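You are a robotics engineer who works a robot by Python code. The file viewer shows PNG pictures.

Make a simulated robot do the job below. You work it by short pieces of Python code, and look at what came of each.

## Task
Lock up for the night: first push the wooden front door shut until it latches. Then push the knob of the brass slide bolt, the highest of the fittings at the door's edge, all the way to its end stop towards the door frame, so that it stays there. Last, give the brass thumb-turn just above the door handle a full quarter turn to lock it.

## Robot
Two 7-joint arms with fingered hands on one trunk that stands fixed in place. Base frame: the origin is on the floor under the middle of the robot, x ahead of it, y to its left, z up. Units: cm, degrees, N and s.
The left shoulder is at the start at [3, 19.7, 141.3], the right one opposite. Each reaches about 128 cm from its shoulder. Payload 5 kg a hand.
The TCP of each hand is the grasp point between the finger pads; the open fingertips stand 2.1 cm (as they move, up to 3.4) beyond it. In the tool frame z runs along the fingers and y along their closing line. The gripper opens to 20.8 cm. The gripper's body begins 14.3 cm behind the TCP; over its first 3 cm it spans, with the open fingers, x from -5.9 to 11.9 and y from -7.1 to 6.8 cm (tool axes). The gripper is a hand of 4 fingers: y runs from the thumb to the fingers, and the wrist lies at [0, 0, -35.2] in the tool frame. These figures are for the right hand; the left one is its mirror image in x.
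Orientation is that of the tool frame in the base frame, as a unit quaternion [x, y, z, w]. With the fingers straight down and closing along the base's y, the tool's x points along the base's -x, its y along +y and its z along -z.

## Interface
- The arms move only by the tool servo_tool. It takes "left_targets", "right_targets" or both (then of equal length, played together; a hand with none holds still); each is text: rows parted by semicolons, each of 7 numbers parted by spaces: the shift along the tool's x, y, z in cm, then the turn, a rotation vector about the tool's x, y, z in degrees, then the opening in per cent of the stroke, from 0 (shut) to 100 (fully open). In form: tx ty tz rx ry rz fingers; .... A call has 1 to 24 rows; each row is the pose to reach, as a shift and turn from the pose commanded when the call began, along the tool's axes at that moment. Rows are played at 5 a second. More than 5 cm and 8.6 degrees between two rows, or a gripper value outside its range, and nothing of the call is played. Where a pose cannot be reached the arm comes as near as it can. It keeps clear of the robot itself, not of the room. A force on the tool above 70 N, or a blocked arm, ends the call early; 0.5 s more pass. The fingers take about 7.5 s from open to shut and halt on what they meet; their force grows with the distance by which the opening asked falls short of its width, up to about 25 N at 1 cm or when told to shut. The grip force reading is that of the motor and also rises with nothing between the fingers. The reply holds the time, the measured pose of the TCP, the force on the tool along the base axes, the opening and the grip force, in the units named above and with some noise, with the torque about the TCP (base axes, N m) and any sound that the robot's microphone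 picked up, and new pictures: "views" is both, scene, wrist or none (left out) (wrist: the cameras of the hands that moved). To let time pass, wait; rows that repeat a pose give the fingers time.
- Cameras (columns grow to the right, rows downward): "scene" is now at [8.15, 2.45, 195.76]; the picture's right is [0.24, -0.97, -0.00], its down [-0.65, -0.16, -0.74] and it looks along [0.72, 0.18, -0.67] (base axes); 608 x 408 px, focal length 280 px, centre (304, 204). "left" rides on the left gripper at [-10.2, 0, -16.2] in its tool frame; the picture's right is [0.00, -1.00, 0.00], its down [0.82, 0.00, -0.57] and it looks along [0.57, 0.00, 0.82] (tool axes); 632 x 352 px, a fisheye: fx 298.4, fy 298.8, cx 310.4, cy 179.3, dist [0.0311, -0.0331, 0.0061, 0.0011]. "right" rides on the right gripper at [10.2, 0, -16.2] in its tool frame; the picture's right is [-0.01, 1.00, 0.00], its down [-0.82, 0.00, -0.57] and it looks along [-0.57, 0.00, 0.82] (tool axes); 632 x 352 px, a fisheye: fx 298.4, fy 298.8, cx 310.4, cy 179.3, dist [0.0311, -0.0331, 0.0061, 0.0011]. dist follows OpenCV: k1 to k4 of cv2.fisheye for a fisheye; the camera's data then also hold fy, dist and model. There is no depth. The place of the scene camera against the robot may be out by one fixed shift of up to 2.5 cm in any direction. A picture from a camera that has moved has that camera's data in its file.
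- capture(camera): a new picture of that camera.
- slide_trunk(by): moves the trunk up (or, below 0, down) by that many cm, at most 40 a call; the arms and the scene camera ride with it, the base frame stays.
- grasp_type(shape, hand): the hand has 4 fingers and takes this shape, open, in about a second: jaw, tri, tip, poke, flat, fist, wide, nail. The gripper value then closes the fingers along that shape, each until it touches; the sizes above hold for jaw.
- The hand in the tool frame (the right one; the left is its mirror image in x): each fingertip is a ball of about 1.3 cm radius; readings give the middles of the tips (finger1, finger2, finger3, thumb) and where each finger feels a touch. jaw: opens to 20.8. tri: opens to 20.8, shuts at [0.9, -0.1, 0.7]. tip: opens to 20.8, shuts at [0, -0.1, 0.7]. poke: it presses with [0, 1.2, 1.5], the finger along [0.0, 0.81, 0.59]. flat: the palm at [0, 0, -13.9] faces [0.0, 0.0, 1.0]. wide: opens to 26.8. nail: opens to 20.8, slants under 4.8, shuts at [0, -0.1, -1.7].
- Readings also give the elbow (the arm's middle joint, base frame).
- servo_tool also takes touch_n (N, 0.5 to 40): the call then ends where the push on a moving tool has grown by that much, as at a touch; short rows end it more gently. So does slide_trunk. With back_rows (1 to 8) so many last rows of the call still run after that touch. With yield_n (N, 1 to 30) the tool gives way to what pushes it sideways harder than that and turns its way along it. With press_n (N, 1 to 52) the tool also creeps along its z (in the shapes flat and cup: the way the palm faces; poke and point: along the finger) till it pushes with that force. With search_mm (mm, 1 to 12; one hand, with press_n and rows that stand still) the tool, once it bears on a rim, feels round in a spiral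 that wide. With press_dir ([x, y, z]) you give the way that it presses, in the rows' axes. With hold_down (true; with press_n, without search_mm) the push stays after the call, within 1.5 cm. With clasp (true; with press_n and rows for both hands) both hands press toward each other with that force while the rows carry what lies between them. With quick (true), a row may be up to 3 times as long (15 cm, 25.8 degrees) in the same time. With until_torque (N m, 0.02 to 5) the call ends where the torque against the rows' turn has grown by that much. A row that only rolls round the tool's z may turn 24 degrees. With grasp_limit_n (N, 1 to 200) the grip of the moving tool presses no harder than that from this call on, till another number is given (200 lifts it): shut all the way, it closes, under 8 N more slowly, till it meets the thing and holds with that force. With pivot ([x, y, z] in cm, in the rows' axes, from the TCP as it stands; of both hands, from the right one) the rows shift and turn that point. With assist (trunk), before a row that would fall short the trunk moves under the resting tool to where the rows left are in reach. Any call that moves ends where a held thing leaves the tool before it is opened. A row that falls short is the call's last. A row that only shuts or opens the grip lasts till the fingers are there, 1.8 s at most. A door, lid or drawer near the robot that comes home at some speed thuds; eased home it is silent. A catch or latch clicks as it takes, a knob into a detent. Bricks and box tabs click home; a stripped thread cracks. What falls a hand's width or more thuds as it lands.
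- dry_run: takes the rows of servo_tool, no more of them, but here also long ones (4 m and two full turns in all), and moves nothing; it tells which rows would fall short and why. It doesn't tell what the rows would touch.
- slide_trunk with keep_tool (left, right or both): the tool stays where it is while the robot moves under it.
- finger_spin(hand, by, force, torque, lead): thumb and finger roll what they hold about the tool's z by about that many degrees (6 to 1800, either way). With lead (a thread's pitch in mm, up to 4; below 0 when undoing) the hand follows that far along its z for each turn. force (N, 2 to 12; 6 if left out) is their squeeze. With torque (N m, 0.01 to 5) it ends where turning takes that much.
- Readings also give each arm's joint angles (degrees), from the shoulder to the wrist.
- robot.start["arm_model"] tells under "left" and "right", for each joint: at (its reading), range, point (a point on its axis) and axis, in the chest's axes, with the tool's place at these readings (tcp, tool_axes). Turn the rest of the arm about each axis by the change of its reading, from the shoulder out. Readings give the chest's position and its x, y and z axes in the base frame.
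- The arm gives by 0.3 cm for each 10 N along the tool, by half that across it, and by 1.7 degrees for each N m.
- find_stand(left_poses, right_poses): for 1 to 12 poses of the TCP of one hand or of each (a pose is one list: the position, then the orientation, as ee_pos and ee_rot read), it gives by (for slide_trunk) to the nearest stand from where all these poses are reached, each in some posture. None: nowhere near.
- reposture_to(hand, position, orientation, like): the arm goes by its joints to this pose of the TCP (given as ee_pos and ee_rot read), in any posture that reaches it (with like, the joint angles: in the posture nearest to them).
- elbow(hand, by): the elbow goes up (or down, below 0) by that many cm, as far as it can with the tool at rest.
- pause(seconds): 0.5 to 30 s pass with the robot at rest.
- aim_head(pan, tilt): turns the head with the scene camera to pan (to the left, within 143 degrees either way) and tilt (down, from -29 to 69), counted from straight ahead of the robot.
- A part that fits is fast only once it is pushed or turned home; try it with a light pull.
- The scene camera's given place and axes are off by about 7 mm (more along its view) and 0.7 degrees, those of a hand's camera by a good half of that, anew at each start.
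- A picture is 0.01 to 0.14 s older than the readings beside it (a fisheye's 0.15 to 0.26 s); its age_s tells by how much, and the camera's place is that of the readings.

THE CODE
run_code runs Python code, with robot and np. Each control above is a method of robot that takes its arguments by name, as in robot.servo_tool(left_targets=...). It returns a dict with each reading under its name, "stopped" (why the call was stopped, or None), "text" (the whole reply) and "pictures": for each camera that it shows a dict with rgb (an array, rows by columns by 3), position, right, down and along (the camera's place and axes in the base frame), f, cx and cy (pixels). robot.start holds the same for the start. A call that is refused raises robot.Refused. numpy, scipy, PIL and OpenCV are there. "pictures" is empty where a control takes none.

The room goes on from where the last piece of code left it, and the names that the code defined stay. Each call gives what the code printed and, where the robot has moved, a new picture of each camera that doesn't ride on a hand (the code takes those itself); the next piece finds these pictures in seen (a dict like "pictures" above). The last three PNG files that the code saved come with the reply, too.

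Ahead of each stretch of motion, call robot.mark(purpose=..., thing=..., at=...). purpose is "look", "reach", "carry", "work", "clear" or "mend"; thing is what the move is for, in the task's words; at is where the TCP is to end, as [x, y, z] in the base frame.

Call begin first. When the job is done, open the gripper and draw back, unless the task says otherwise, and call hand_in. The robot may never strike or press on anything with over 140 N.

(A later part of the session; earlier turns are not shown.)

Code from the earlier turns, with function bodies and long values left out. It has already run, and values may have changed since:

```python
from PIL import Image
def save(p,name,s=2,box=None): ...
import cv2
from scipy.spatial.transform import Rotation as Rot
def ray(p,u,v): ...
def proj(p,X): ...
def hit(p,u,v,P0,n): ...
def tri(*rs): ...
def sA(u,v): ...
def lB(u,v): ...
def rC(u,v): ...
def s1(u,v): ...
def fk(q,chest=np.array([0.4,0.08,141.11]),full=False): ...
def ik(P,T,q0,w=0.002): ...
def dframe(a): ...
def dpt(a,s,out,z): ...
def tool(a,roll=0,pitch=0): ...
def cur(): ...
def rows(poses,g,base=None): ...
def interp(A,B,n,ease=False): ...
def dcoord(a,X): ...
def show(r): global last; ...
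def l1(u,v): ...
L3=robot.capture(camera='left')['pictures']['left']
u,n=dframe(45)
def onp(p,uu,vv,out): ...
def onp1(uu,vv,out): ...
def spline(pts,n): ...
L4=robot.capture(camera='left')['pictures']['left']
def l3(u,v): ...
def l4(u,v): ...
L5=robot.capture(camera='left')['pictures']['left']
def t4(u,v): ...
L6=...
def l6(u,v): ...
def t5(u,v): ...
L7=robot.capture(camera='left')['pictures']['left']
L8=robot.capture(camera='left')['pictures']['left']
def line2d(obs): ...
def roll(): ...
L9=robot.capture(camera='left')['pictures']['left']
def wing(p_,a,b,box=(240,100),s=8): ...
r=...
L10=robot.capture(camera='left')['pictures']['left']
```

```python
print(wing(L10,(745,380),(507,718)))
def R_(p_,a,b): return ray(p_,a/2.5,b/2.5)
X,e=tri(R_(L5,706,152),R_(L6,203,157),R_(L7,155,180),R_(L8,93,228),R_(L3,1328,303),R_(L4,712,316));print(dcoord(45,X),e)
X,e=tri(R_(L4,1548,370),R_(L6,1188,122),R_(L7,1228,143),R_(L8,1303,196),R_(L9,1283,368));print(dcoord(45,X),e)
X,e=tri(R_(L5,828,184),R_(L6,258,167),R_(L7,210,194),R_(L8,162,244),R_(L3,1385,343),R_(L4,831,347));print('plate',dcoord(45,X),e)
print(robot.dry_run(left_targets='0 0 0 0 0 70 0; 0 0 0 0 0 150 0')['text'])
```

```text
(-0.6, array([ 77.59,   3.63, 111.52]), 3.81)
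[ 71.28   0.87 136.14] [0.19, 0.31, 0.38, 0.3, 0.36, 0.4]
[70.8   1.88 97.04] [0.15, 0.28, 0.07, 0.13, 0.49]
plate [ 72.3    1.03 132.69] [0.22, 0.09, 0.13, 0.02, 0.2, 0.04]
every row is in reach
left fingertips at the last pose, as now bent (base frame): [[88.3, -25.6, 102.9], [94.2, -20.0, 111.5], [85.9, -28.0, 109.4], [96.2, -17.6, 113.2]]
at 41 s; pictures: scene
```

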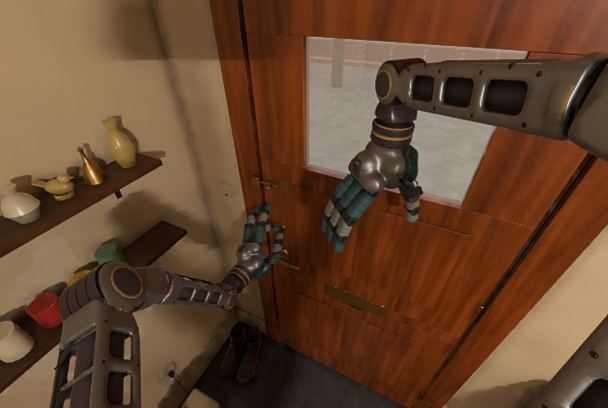

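```python
steps=[5,7,8,8,8,8,8,8,8,7,7,7,7,7,6,6,5,5,4,4,4,3,3,3]
angs=np.cumsum(steps); print(angs[-1])
rw=[]
for a in angs:
    tilt=-3.5*min(1,a/45)
    rv=np.degrees((Rot.from_euler('z',a,degrees=True)*Rot.from_euler('x',tilt,degrees=True)).as_rotvec())
    rw.append('0 0 0 %.2f %.2f %.2f 0'%tuple(rv))
r=robot.servo_tool(left_targets='; '.join(rw),pivot=[0,-0.25,0.6],until_torque=0.87); show(r)
print('roll',roll(),'tq',np.array(r['left_ft_torque'])@n)
L11=robot.capture(camera='left')['pictures']['left']; print(dcoord(45,cur()[0]))
save(L11,'l11.png',2.5);save(L11,'l11z.png',8,(240,100,390,220))
```

```text
146
t: 46.6
left_ee_pos: [94.25, -18.74, 111.69]
left_ee_rot: [0.579, -0.421, 0.682, 0.15]
left_ft_force: [-1.9, 2.0, -0.2]
left_ft_torque: [-0.41, 0.28, 0.03]
left_finger_gap: 1.02
left_finger_force: 20.6
left_shape: tip
left_fingertips: [[-3.72, 12.38, 0.66], [0.04, 1.15, 0.71], [3.66, 12.46, 0.66], [0.07, -1.91, 0.34]]
left_touch: [-, [-0.45, 0.38, 0.76], -, [0.42, -1.04, 0.73]]
left_joint angles: [-20.5, 78.7, -27.4, 84.4, -36.6, -74.0, -94.1]
left_elbow: [48.37, 7.64, 151.58]
left joints allow a turn about the tool's z of: [120.0, -360.0]
trunk travel left (down, up): [-26.6, 22.4]
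chest position: [0.57, -0.23, 141.24]
stopped: None
roll [ -2.47  -3.63 113.61] tq -0.4879036790187178
[ 77.08   3.9  111.69]
at 47 s; pictures: scene, l11.png, l11z.png
```

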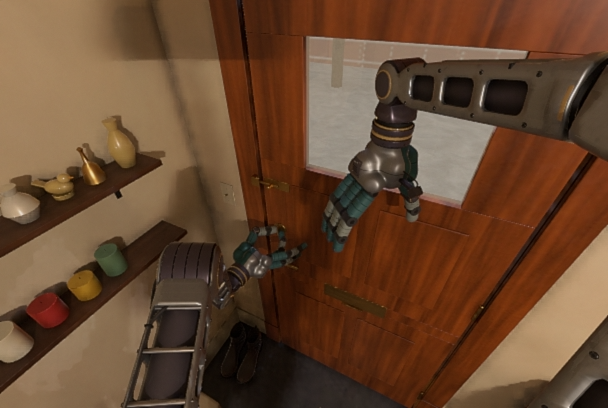

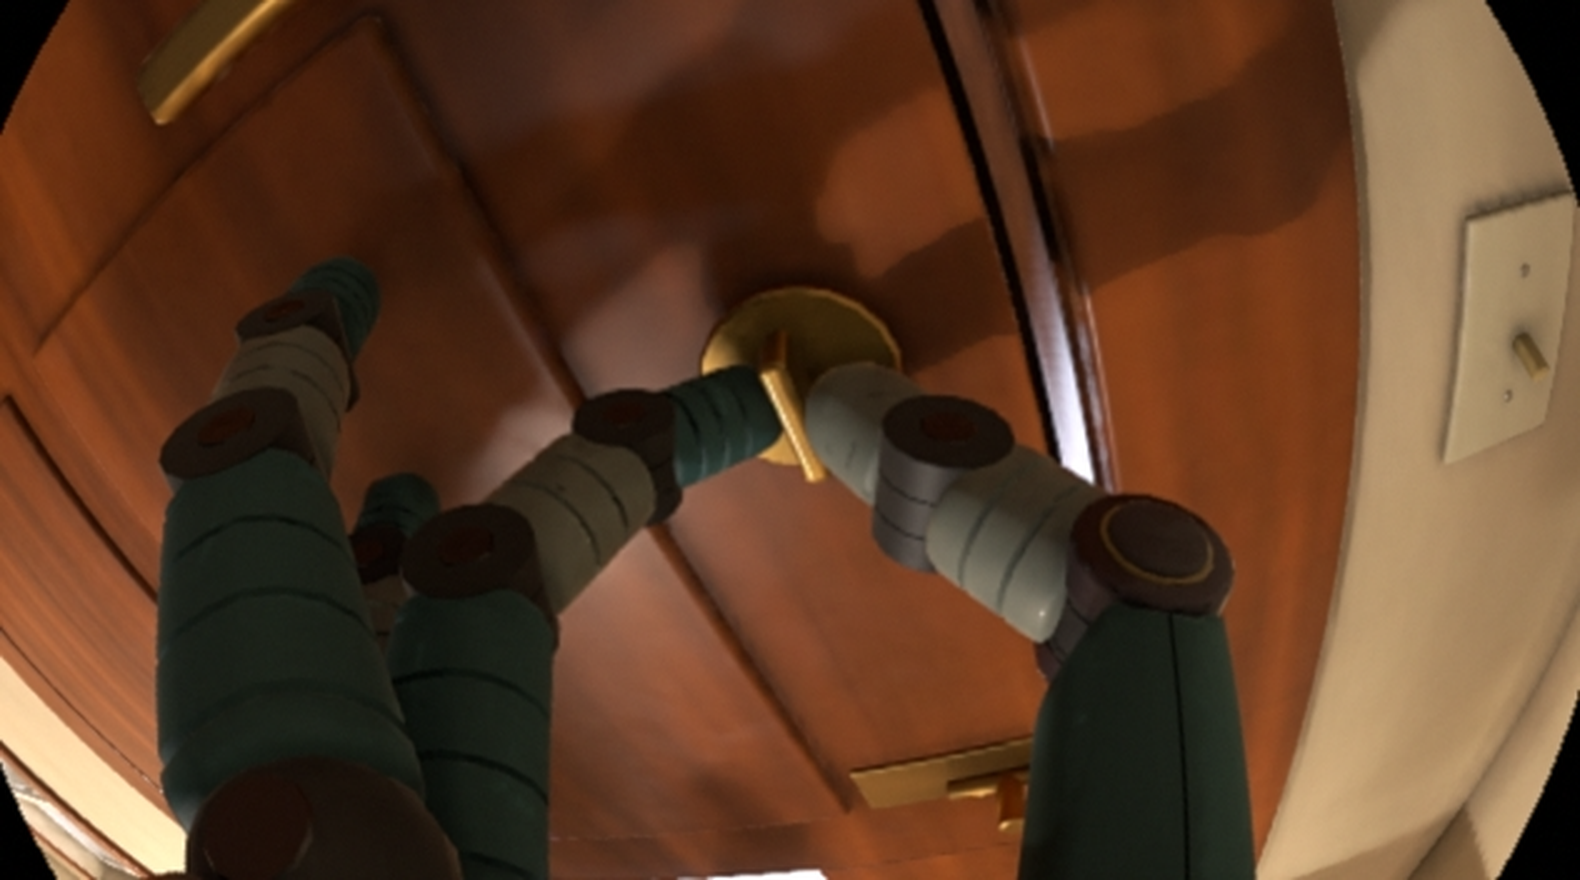

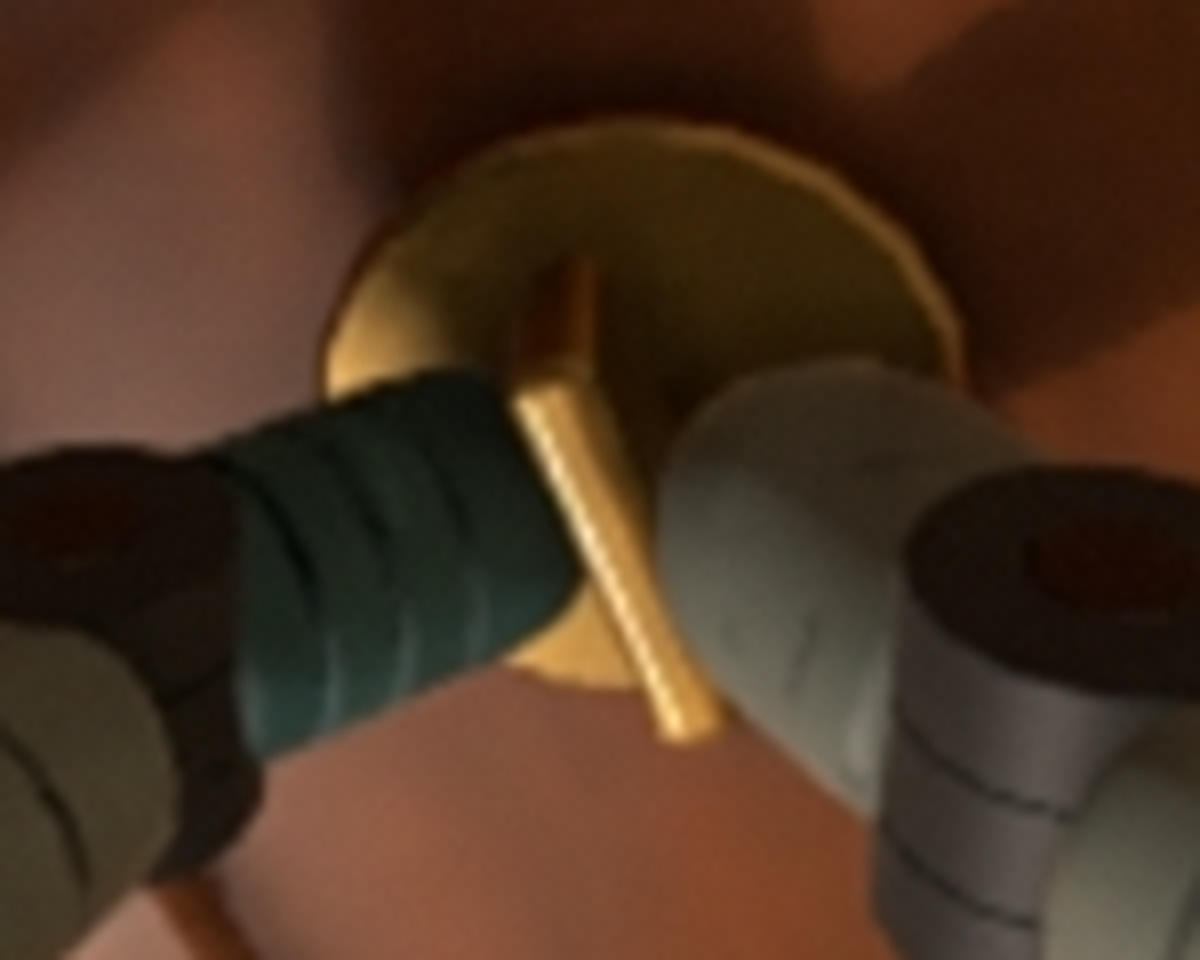

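```python
print(wing(L11,(553,378),(695,738)), wing(L11,(517,402),(667,735)))
A=onp(L11,918/2.5,0,0.95);B=onp(L11,1046/2.5,450/2.5,0.95);print('door edge',A,B,np.degrees(np.arctan2((B-A)[2],(B-A)[0])))
```

```text
(94.2, array([ 77.47,   3.63, 112.45]), 3.68) (92.1, array([ 77.18,   3.63, 112.43]), 3.46)
door edge [ 84.16   0.95 103.8 ] [ 83.78   0.95 117.66] 91.59902852494157
at 47 s; pictures: none, as the robot has not moved
```

```python
P,T=cur()
ds=[0,1.0,2.5,4.5,7,9.5,12,14,15.3,16]
poses=[(P-n*d,T) for d in ds]; g=[14,14,14]+[100]*7
robot.mark(purpose='clear',thing='thumb-turn',at=poses[-1][0].tolist())
t=robot.dry_run(left_targets=rows(poses,g))['text']; print(t)
if t.startswith('every'):
    r=robot.servo_tool(left_targets=rows(poses,g)); show(r)
    L12=robot.capture(camera='left')['pictures']['left']; print(dcoord(45,cur()[0]))
    save(L12,'l12.png',2.5)
    S9=robot.capture(camera='scene')['pictures']['scene']; save(S9,'s9z.png',8,(205,150,325,290))
```

```text
every row is in reach
left fingertips at the last pose, as now bent (base frame): [[76.0, -14.3, 103.3], [82.7, -8.8, 111.3], [73.8, -16.4, 110.0], [84.7, -6.6, 112.6]]
t: 49.9
left_ee_pos: [82.99, -7.63, 111.78]
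left_ee_rot: [0.574, -0.427, 0.683, 0.146]
left_ft_force: [-0.2, 0.5, -0.4]
left_ft_torque: [-0.02, 0.03, 0.0]
left_finger_gap: 19.92
left_finger_force: 0.2
left_shape: tip
left_fingertips: [[-3.7, 16.41, -1.96], [-0.06, 11.67, 0.77], [3.67, 16.04, -1.65], [0.0, -11.53, 0.72]]
left_joint angles: [-17.2, 72.5, -31.6, 105.0, -42.2, -89.9, -102.1]
left_elbow: [48.09, 12.45, 155.72]
left joints allow a turn about the tool's z of: [120.0, -360.0]
trunk travel left (down, up): [-26.6, 22.4]
chest position: [0.56, -0.2, 141.24]
stopped: None
[ 76.98  19.71 111.78]
at 50 s; pictures: scene, l12.png, s9z.png
```

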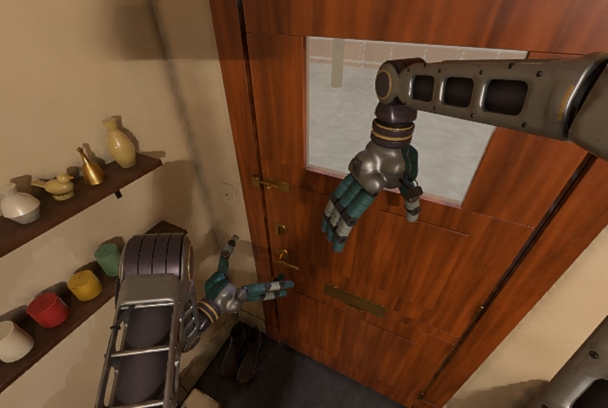

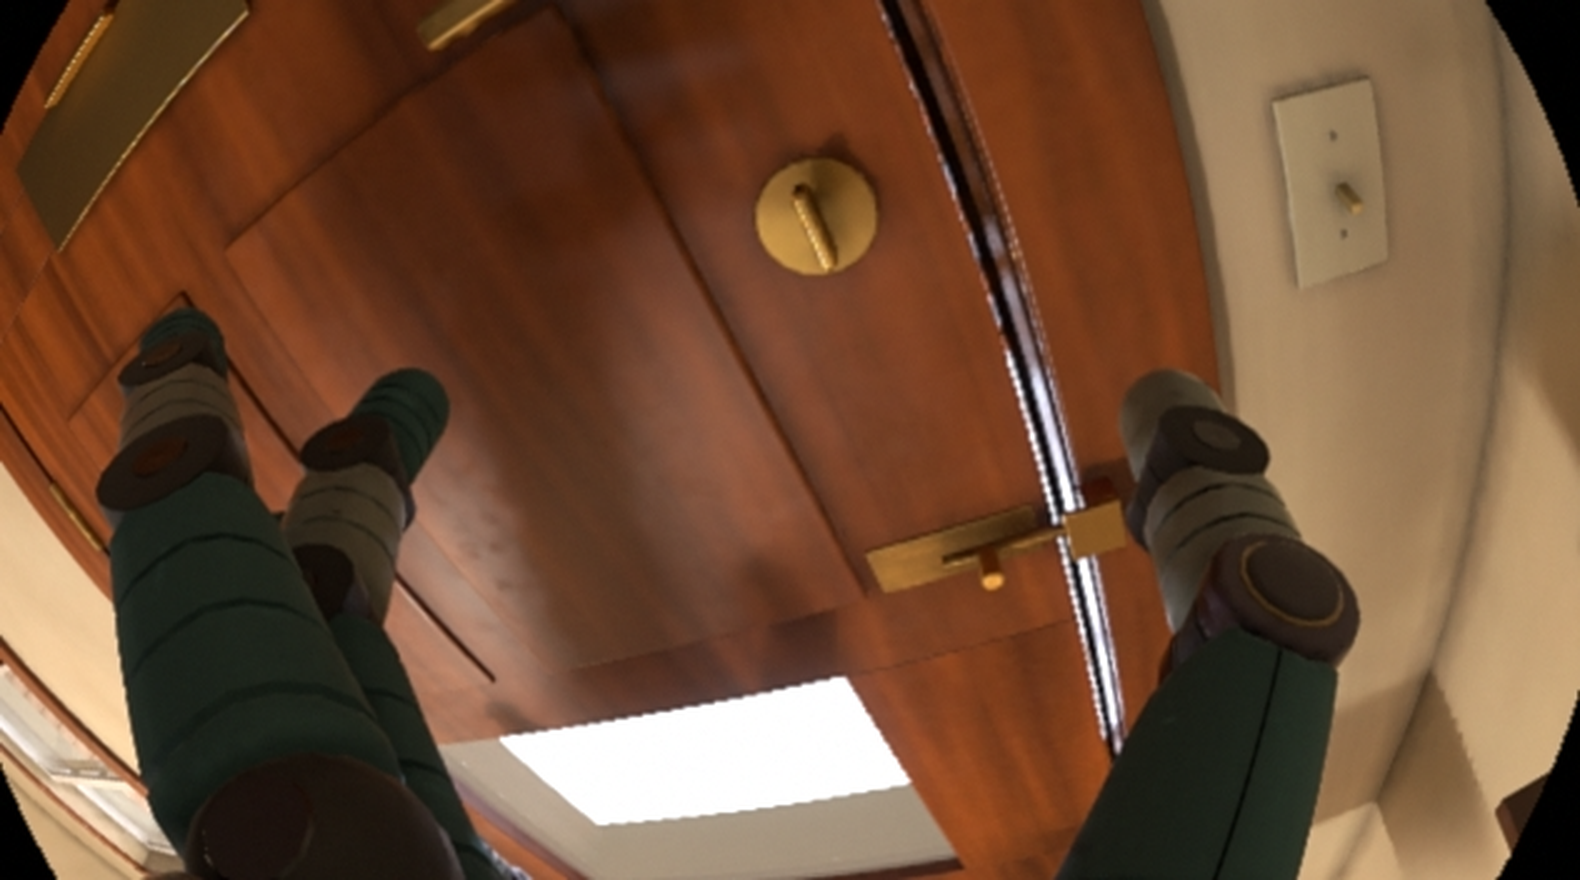

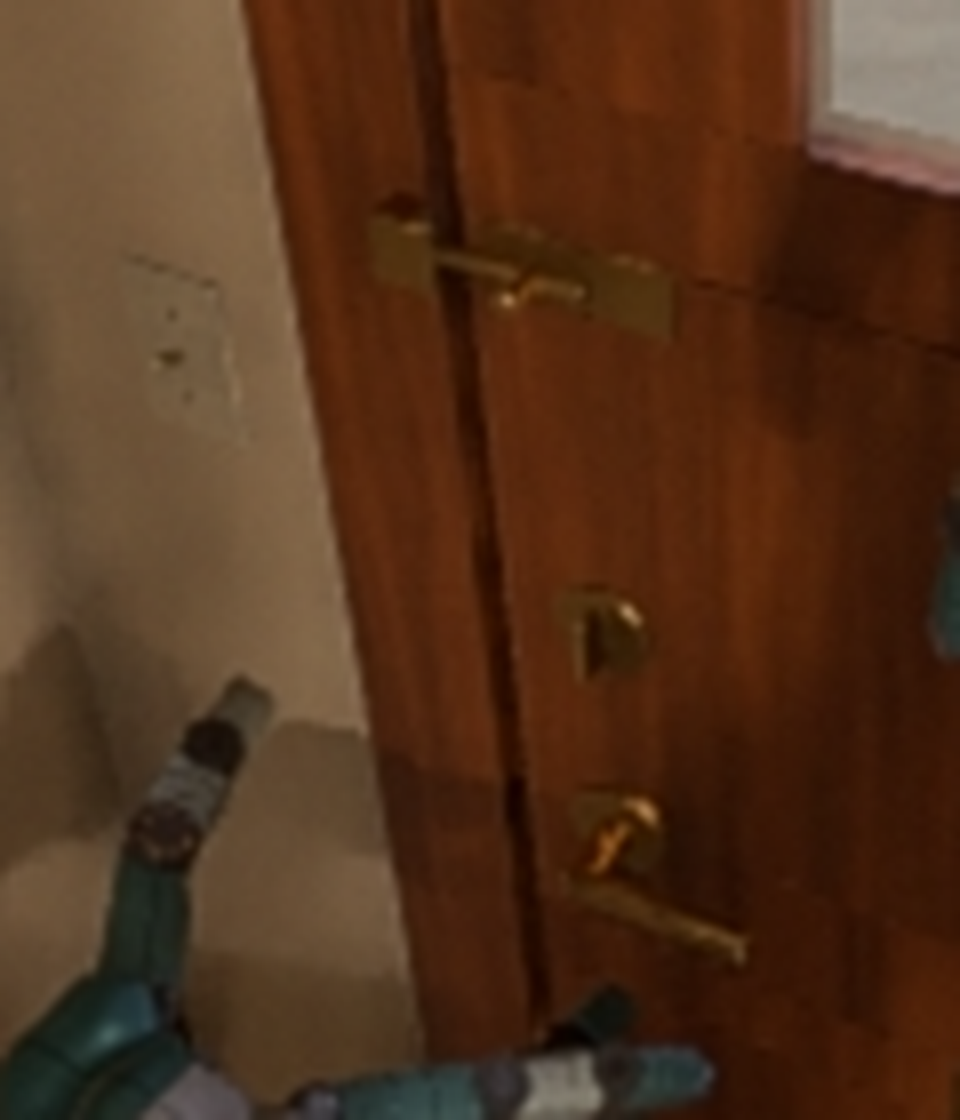

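```python
from PIL import ImageDraw
def rect(p_,s0,s1,z0,z1,out,k=60):
    ss=np.arange(s1,s0,-1/k); zz=np.arange(z1,z0,-1/k)
    gs=np.linspace(s1,s0,25); gz=np.linspace(z1,z0,25)
    G=np.array([[proj(p_,dpt(45,s,out,z)) for s in gs] for z in gz])-0.5
    from scipy.ndimage import zoom
    mx=zoom(G[...,0],(len(zz)/25,len(ss)/25),order=1).astype(np.float32);my=zoom(G[...,1],(len(zz)/25,len(ss)/25),order=1).astype(np.float32)
    im=Image.fromarray(cv2.remap(np.asarray(p_['rgb']).astype(np.uint8),mx,my,cv2.INTER_CUBIC)); d=ImageDraw.Draw(im)
    for s in range(int(s0)+1,int(s1)+1):
        x=(s1-s)*k; d.line([x,0,x,im.height],fill=(0,200,255) if s%2==0 else (0,90,120)); d.text((x+2,2),str(s))
    return im
rect(L12,71,86,107,117,3.63).save('w.png')
a=rect(L12,70,90,131,139,2.3); b=rect(L3,70,90,131,139,2.3); c=rect(L5,70,90,131,139,2.3)
Image.fromarray(np.vstack([np.array(b),np.array(c),np.array(a)])).save('bolt.png')
```

```text
at 50 s; pictures: w.png, bolt.png
```

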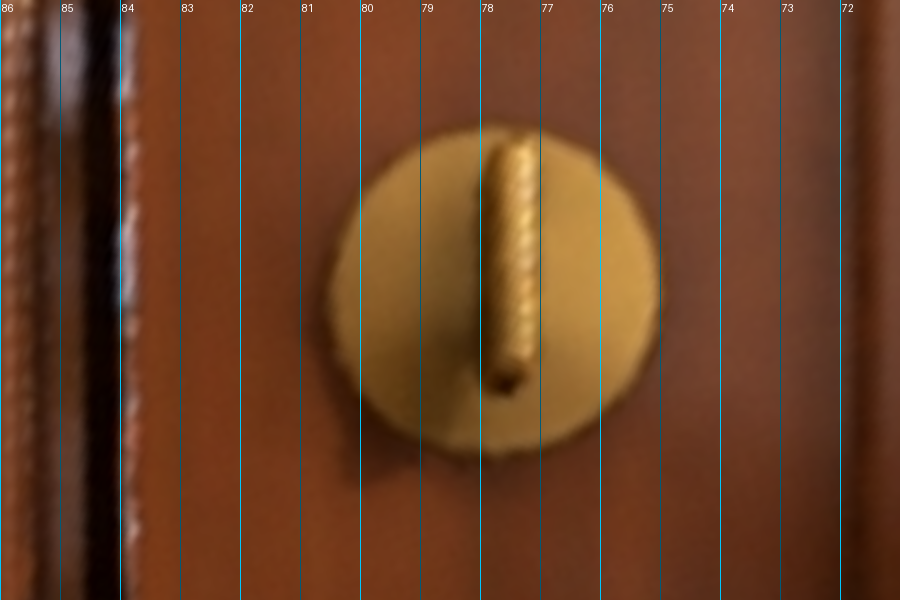

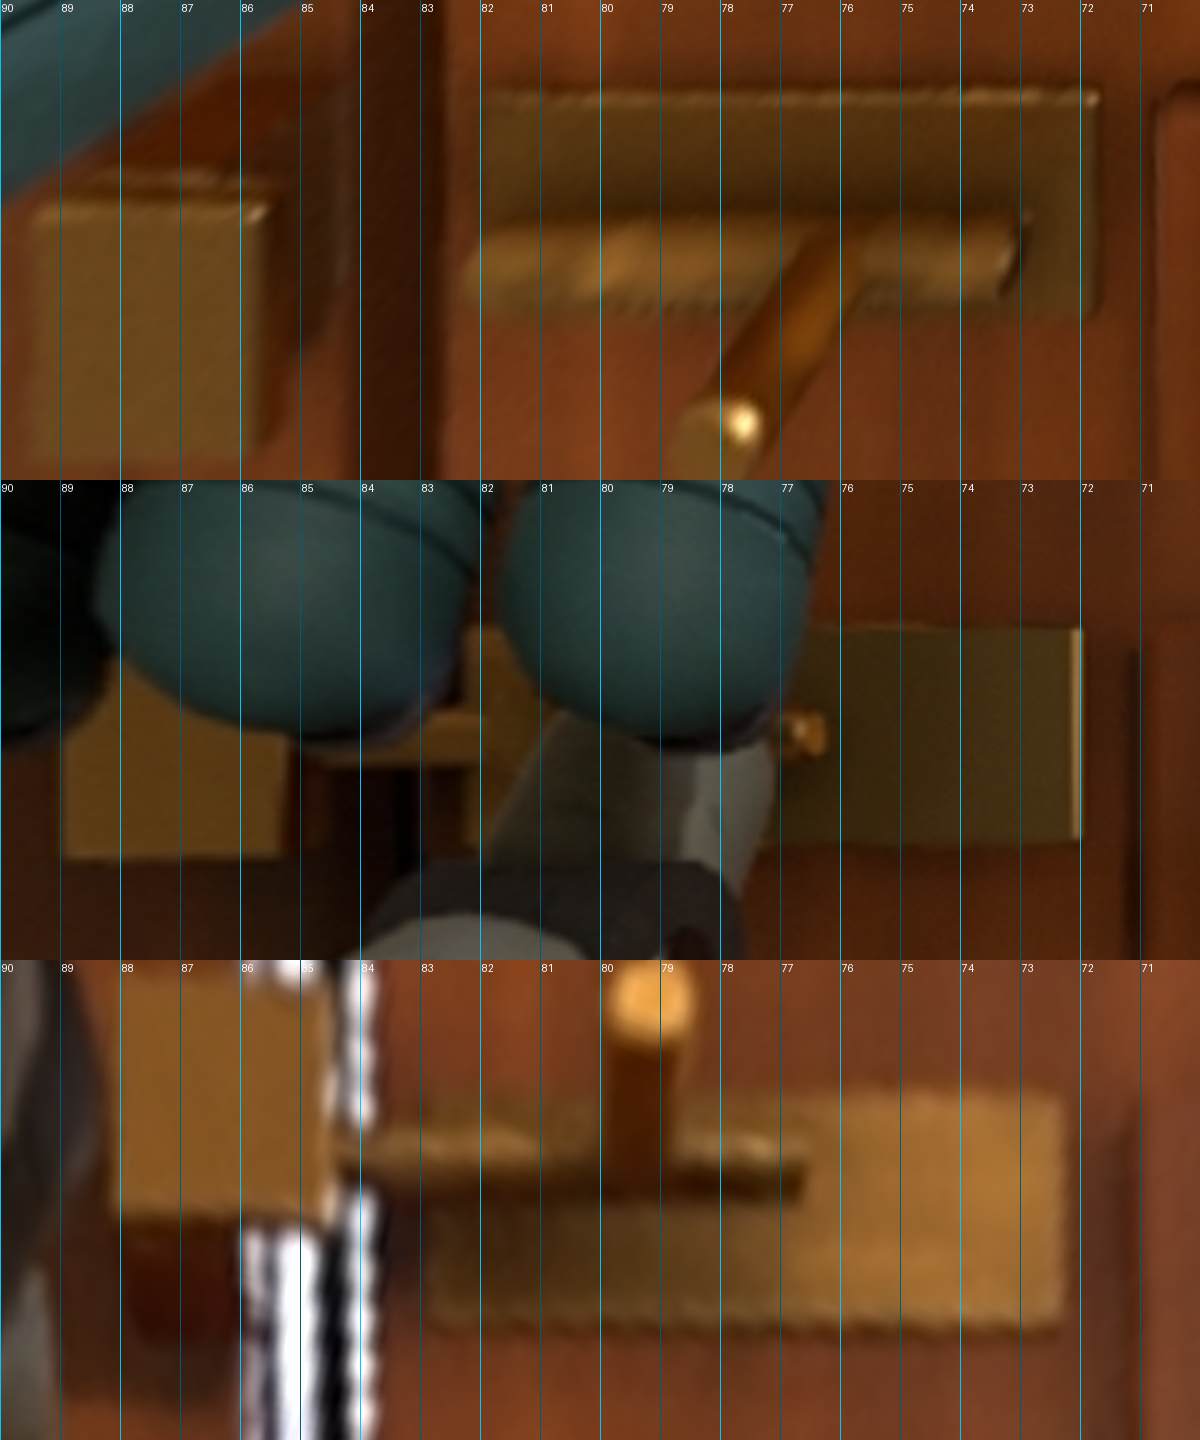

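Request:
hand_in()

```text
Handed in.
```

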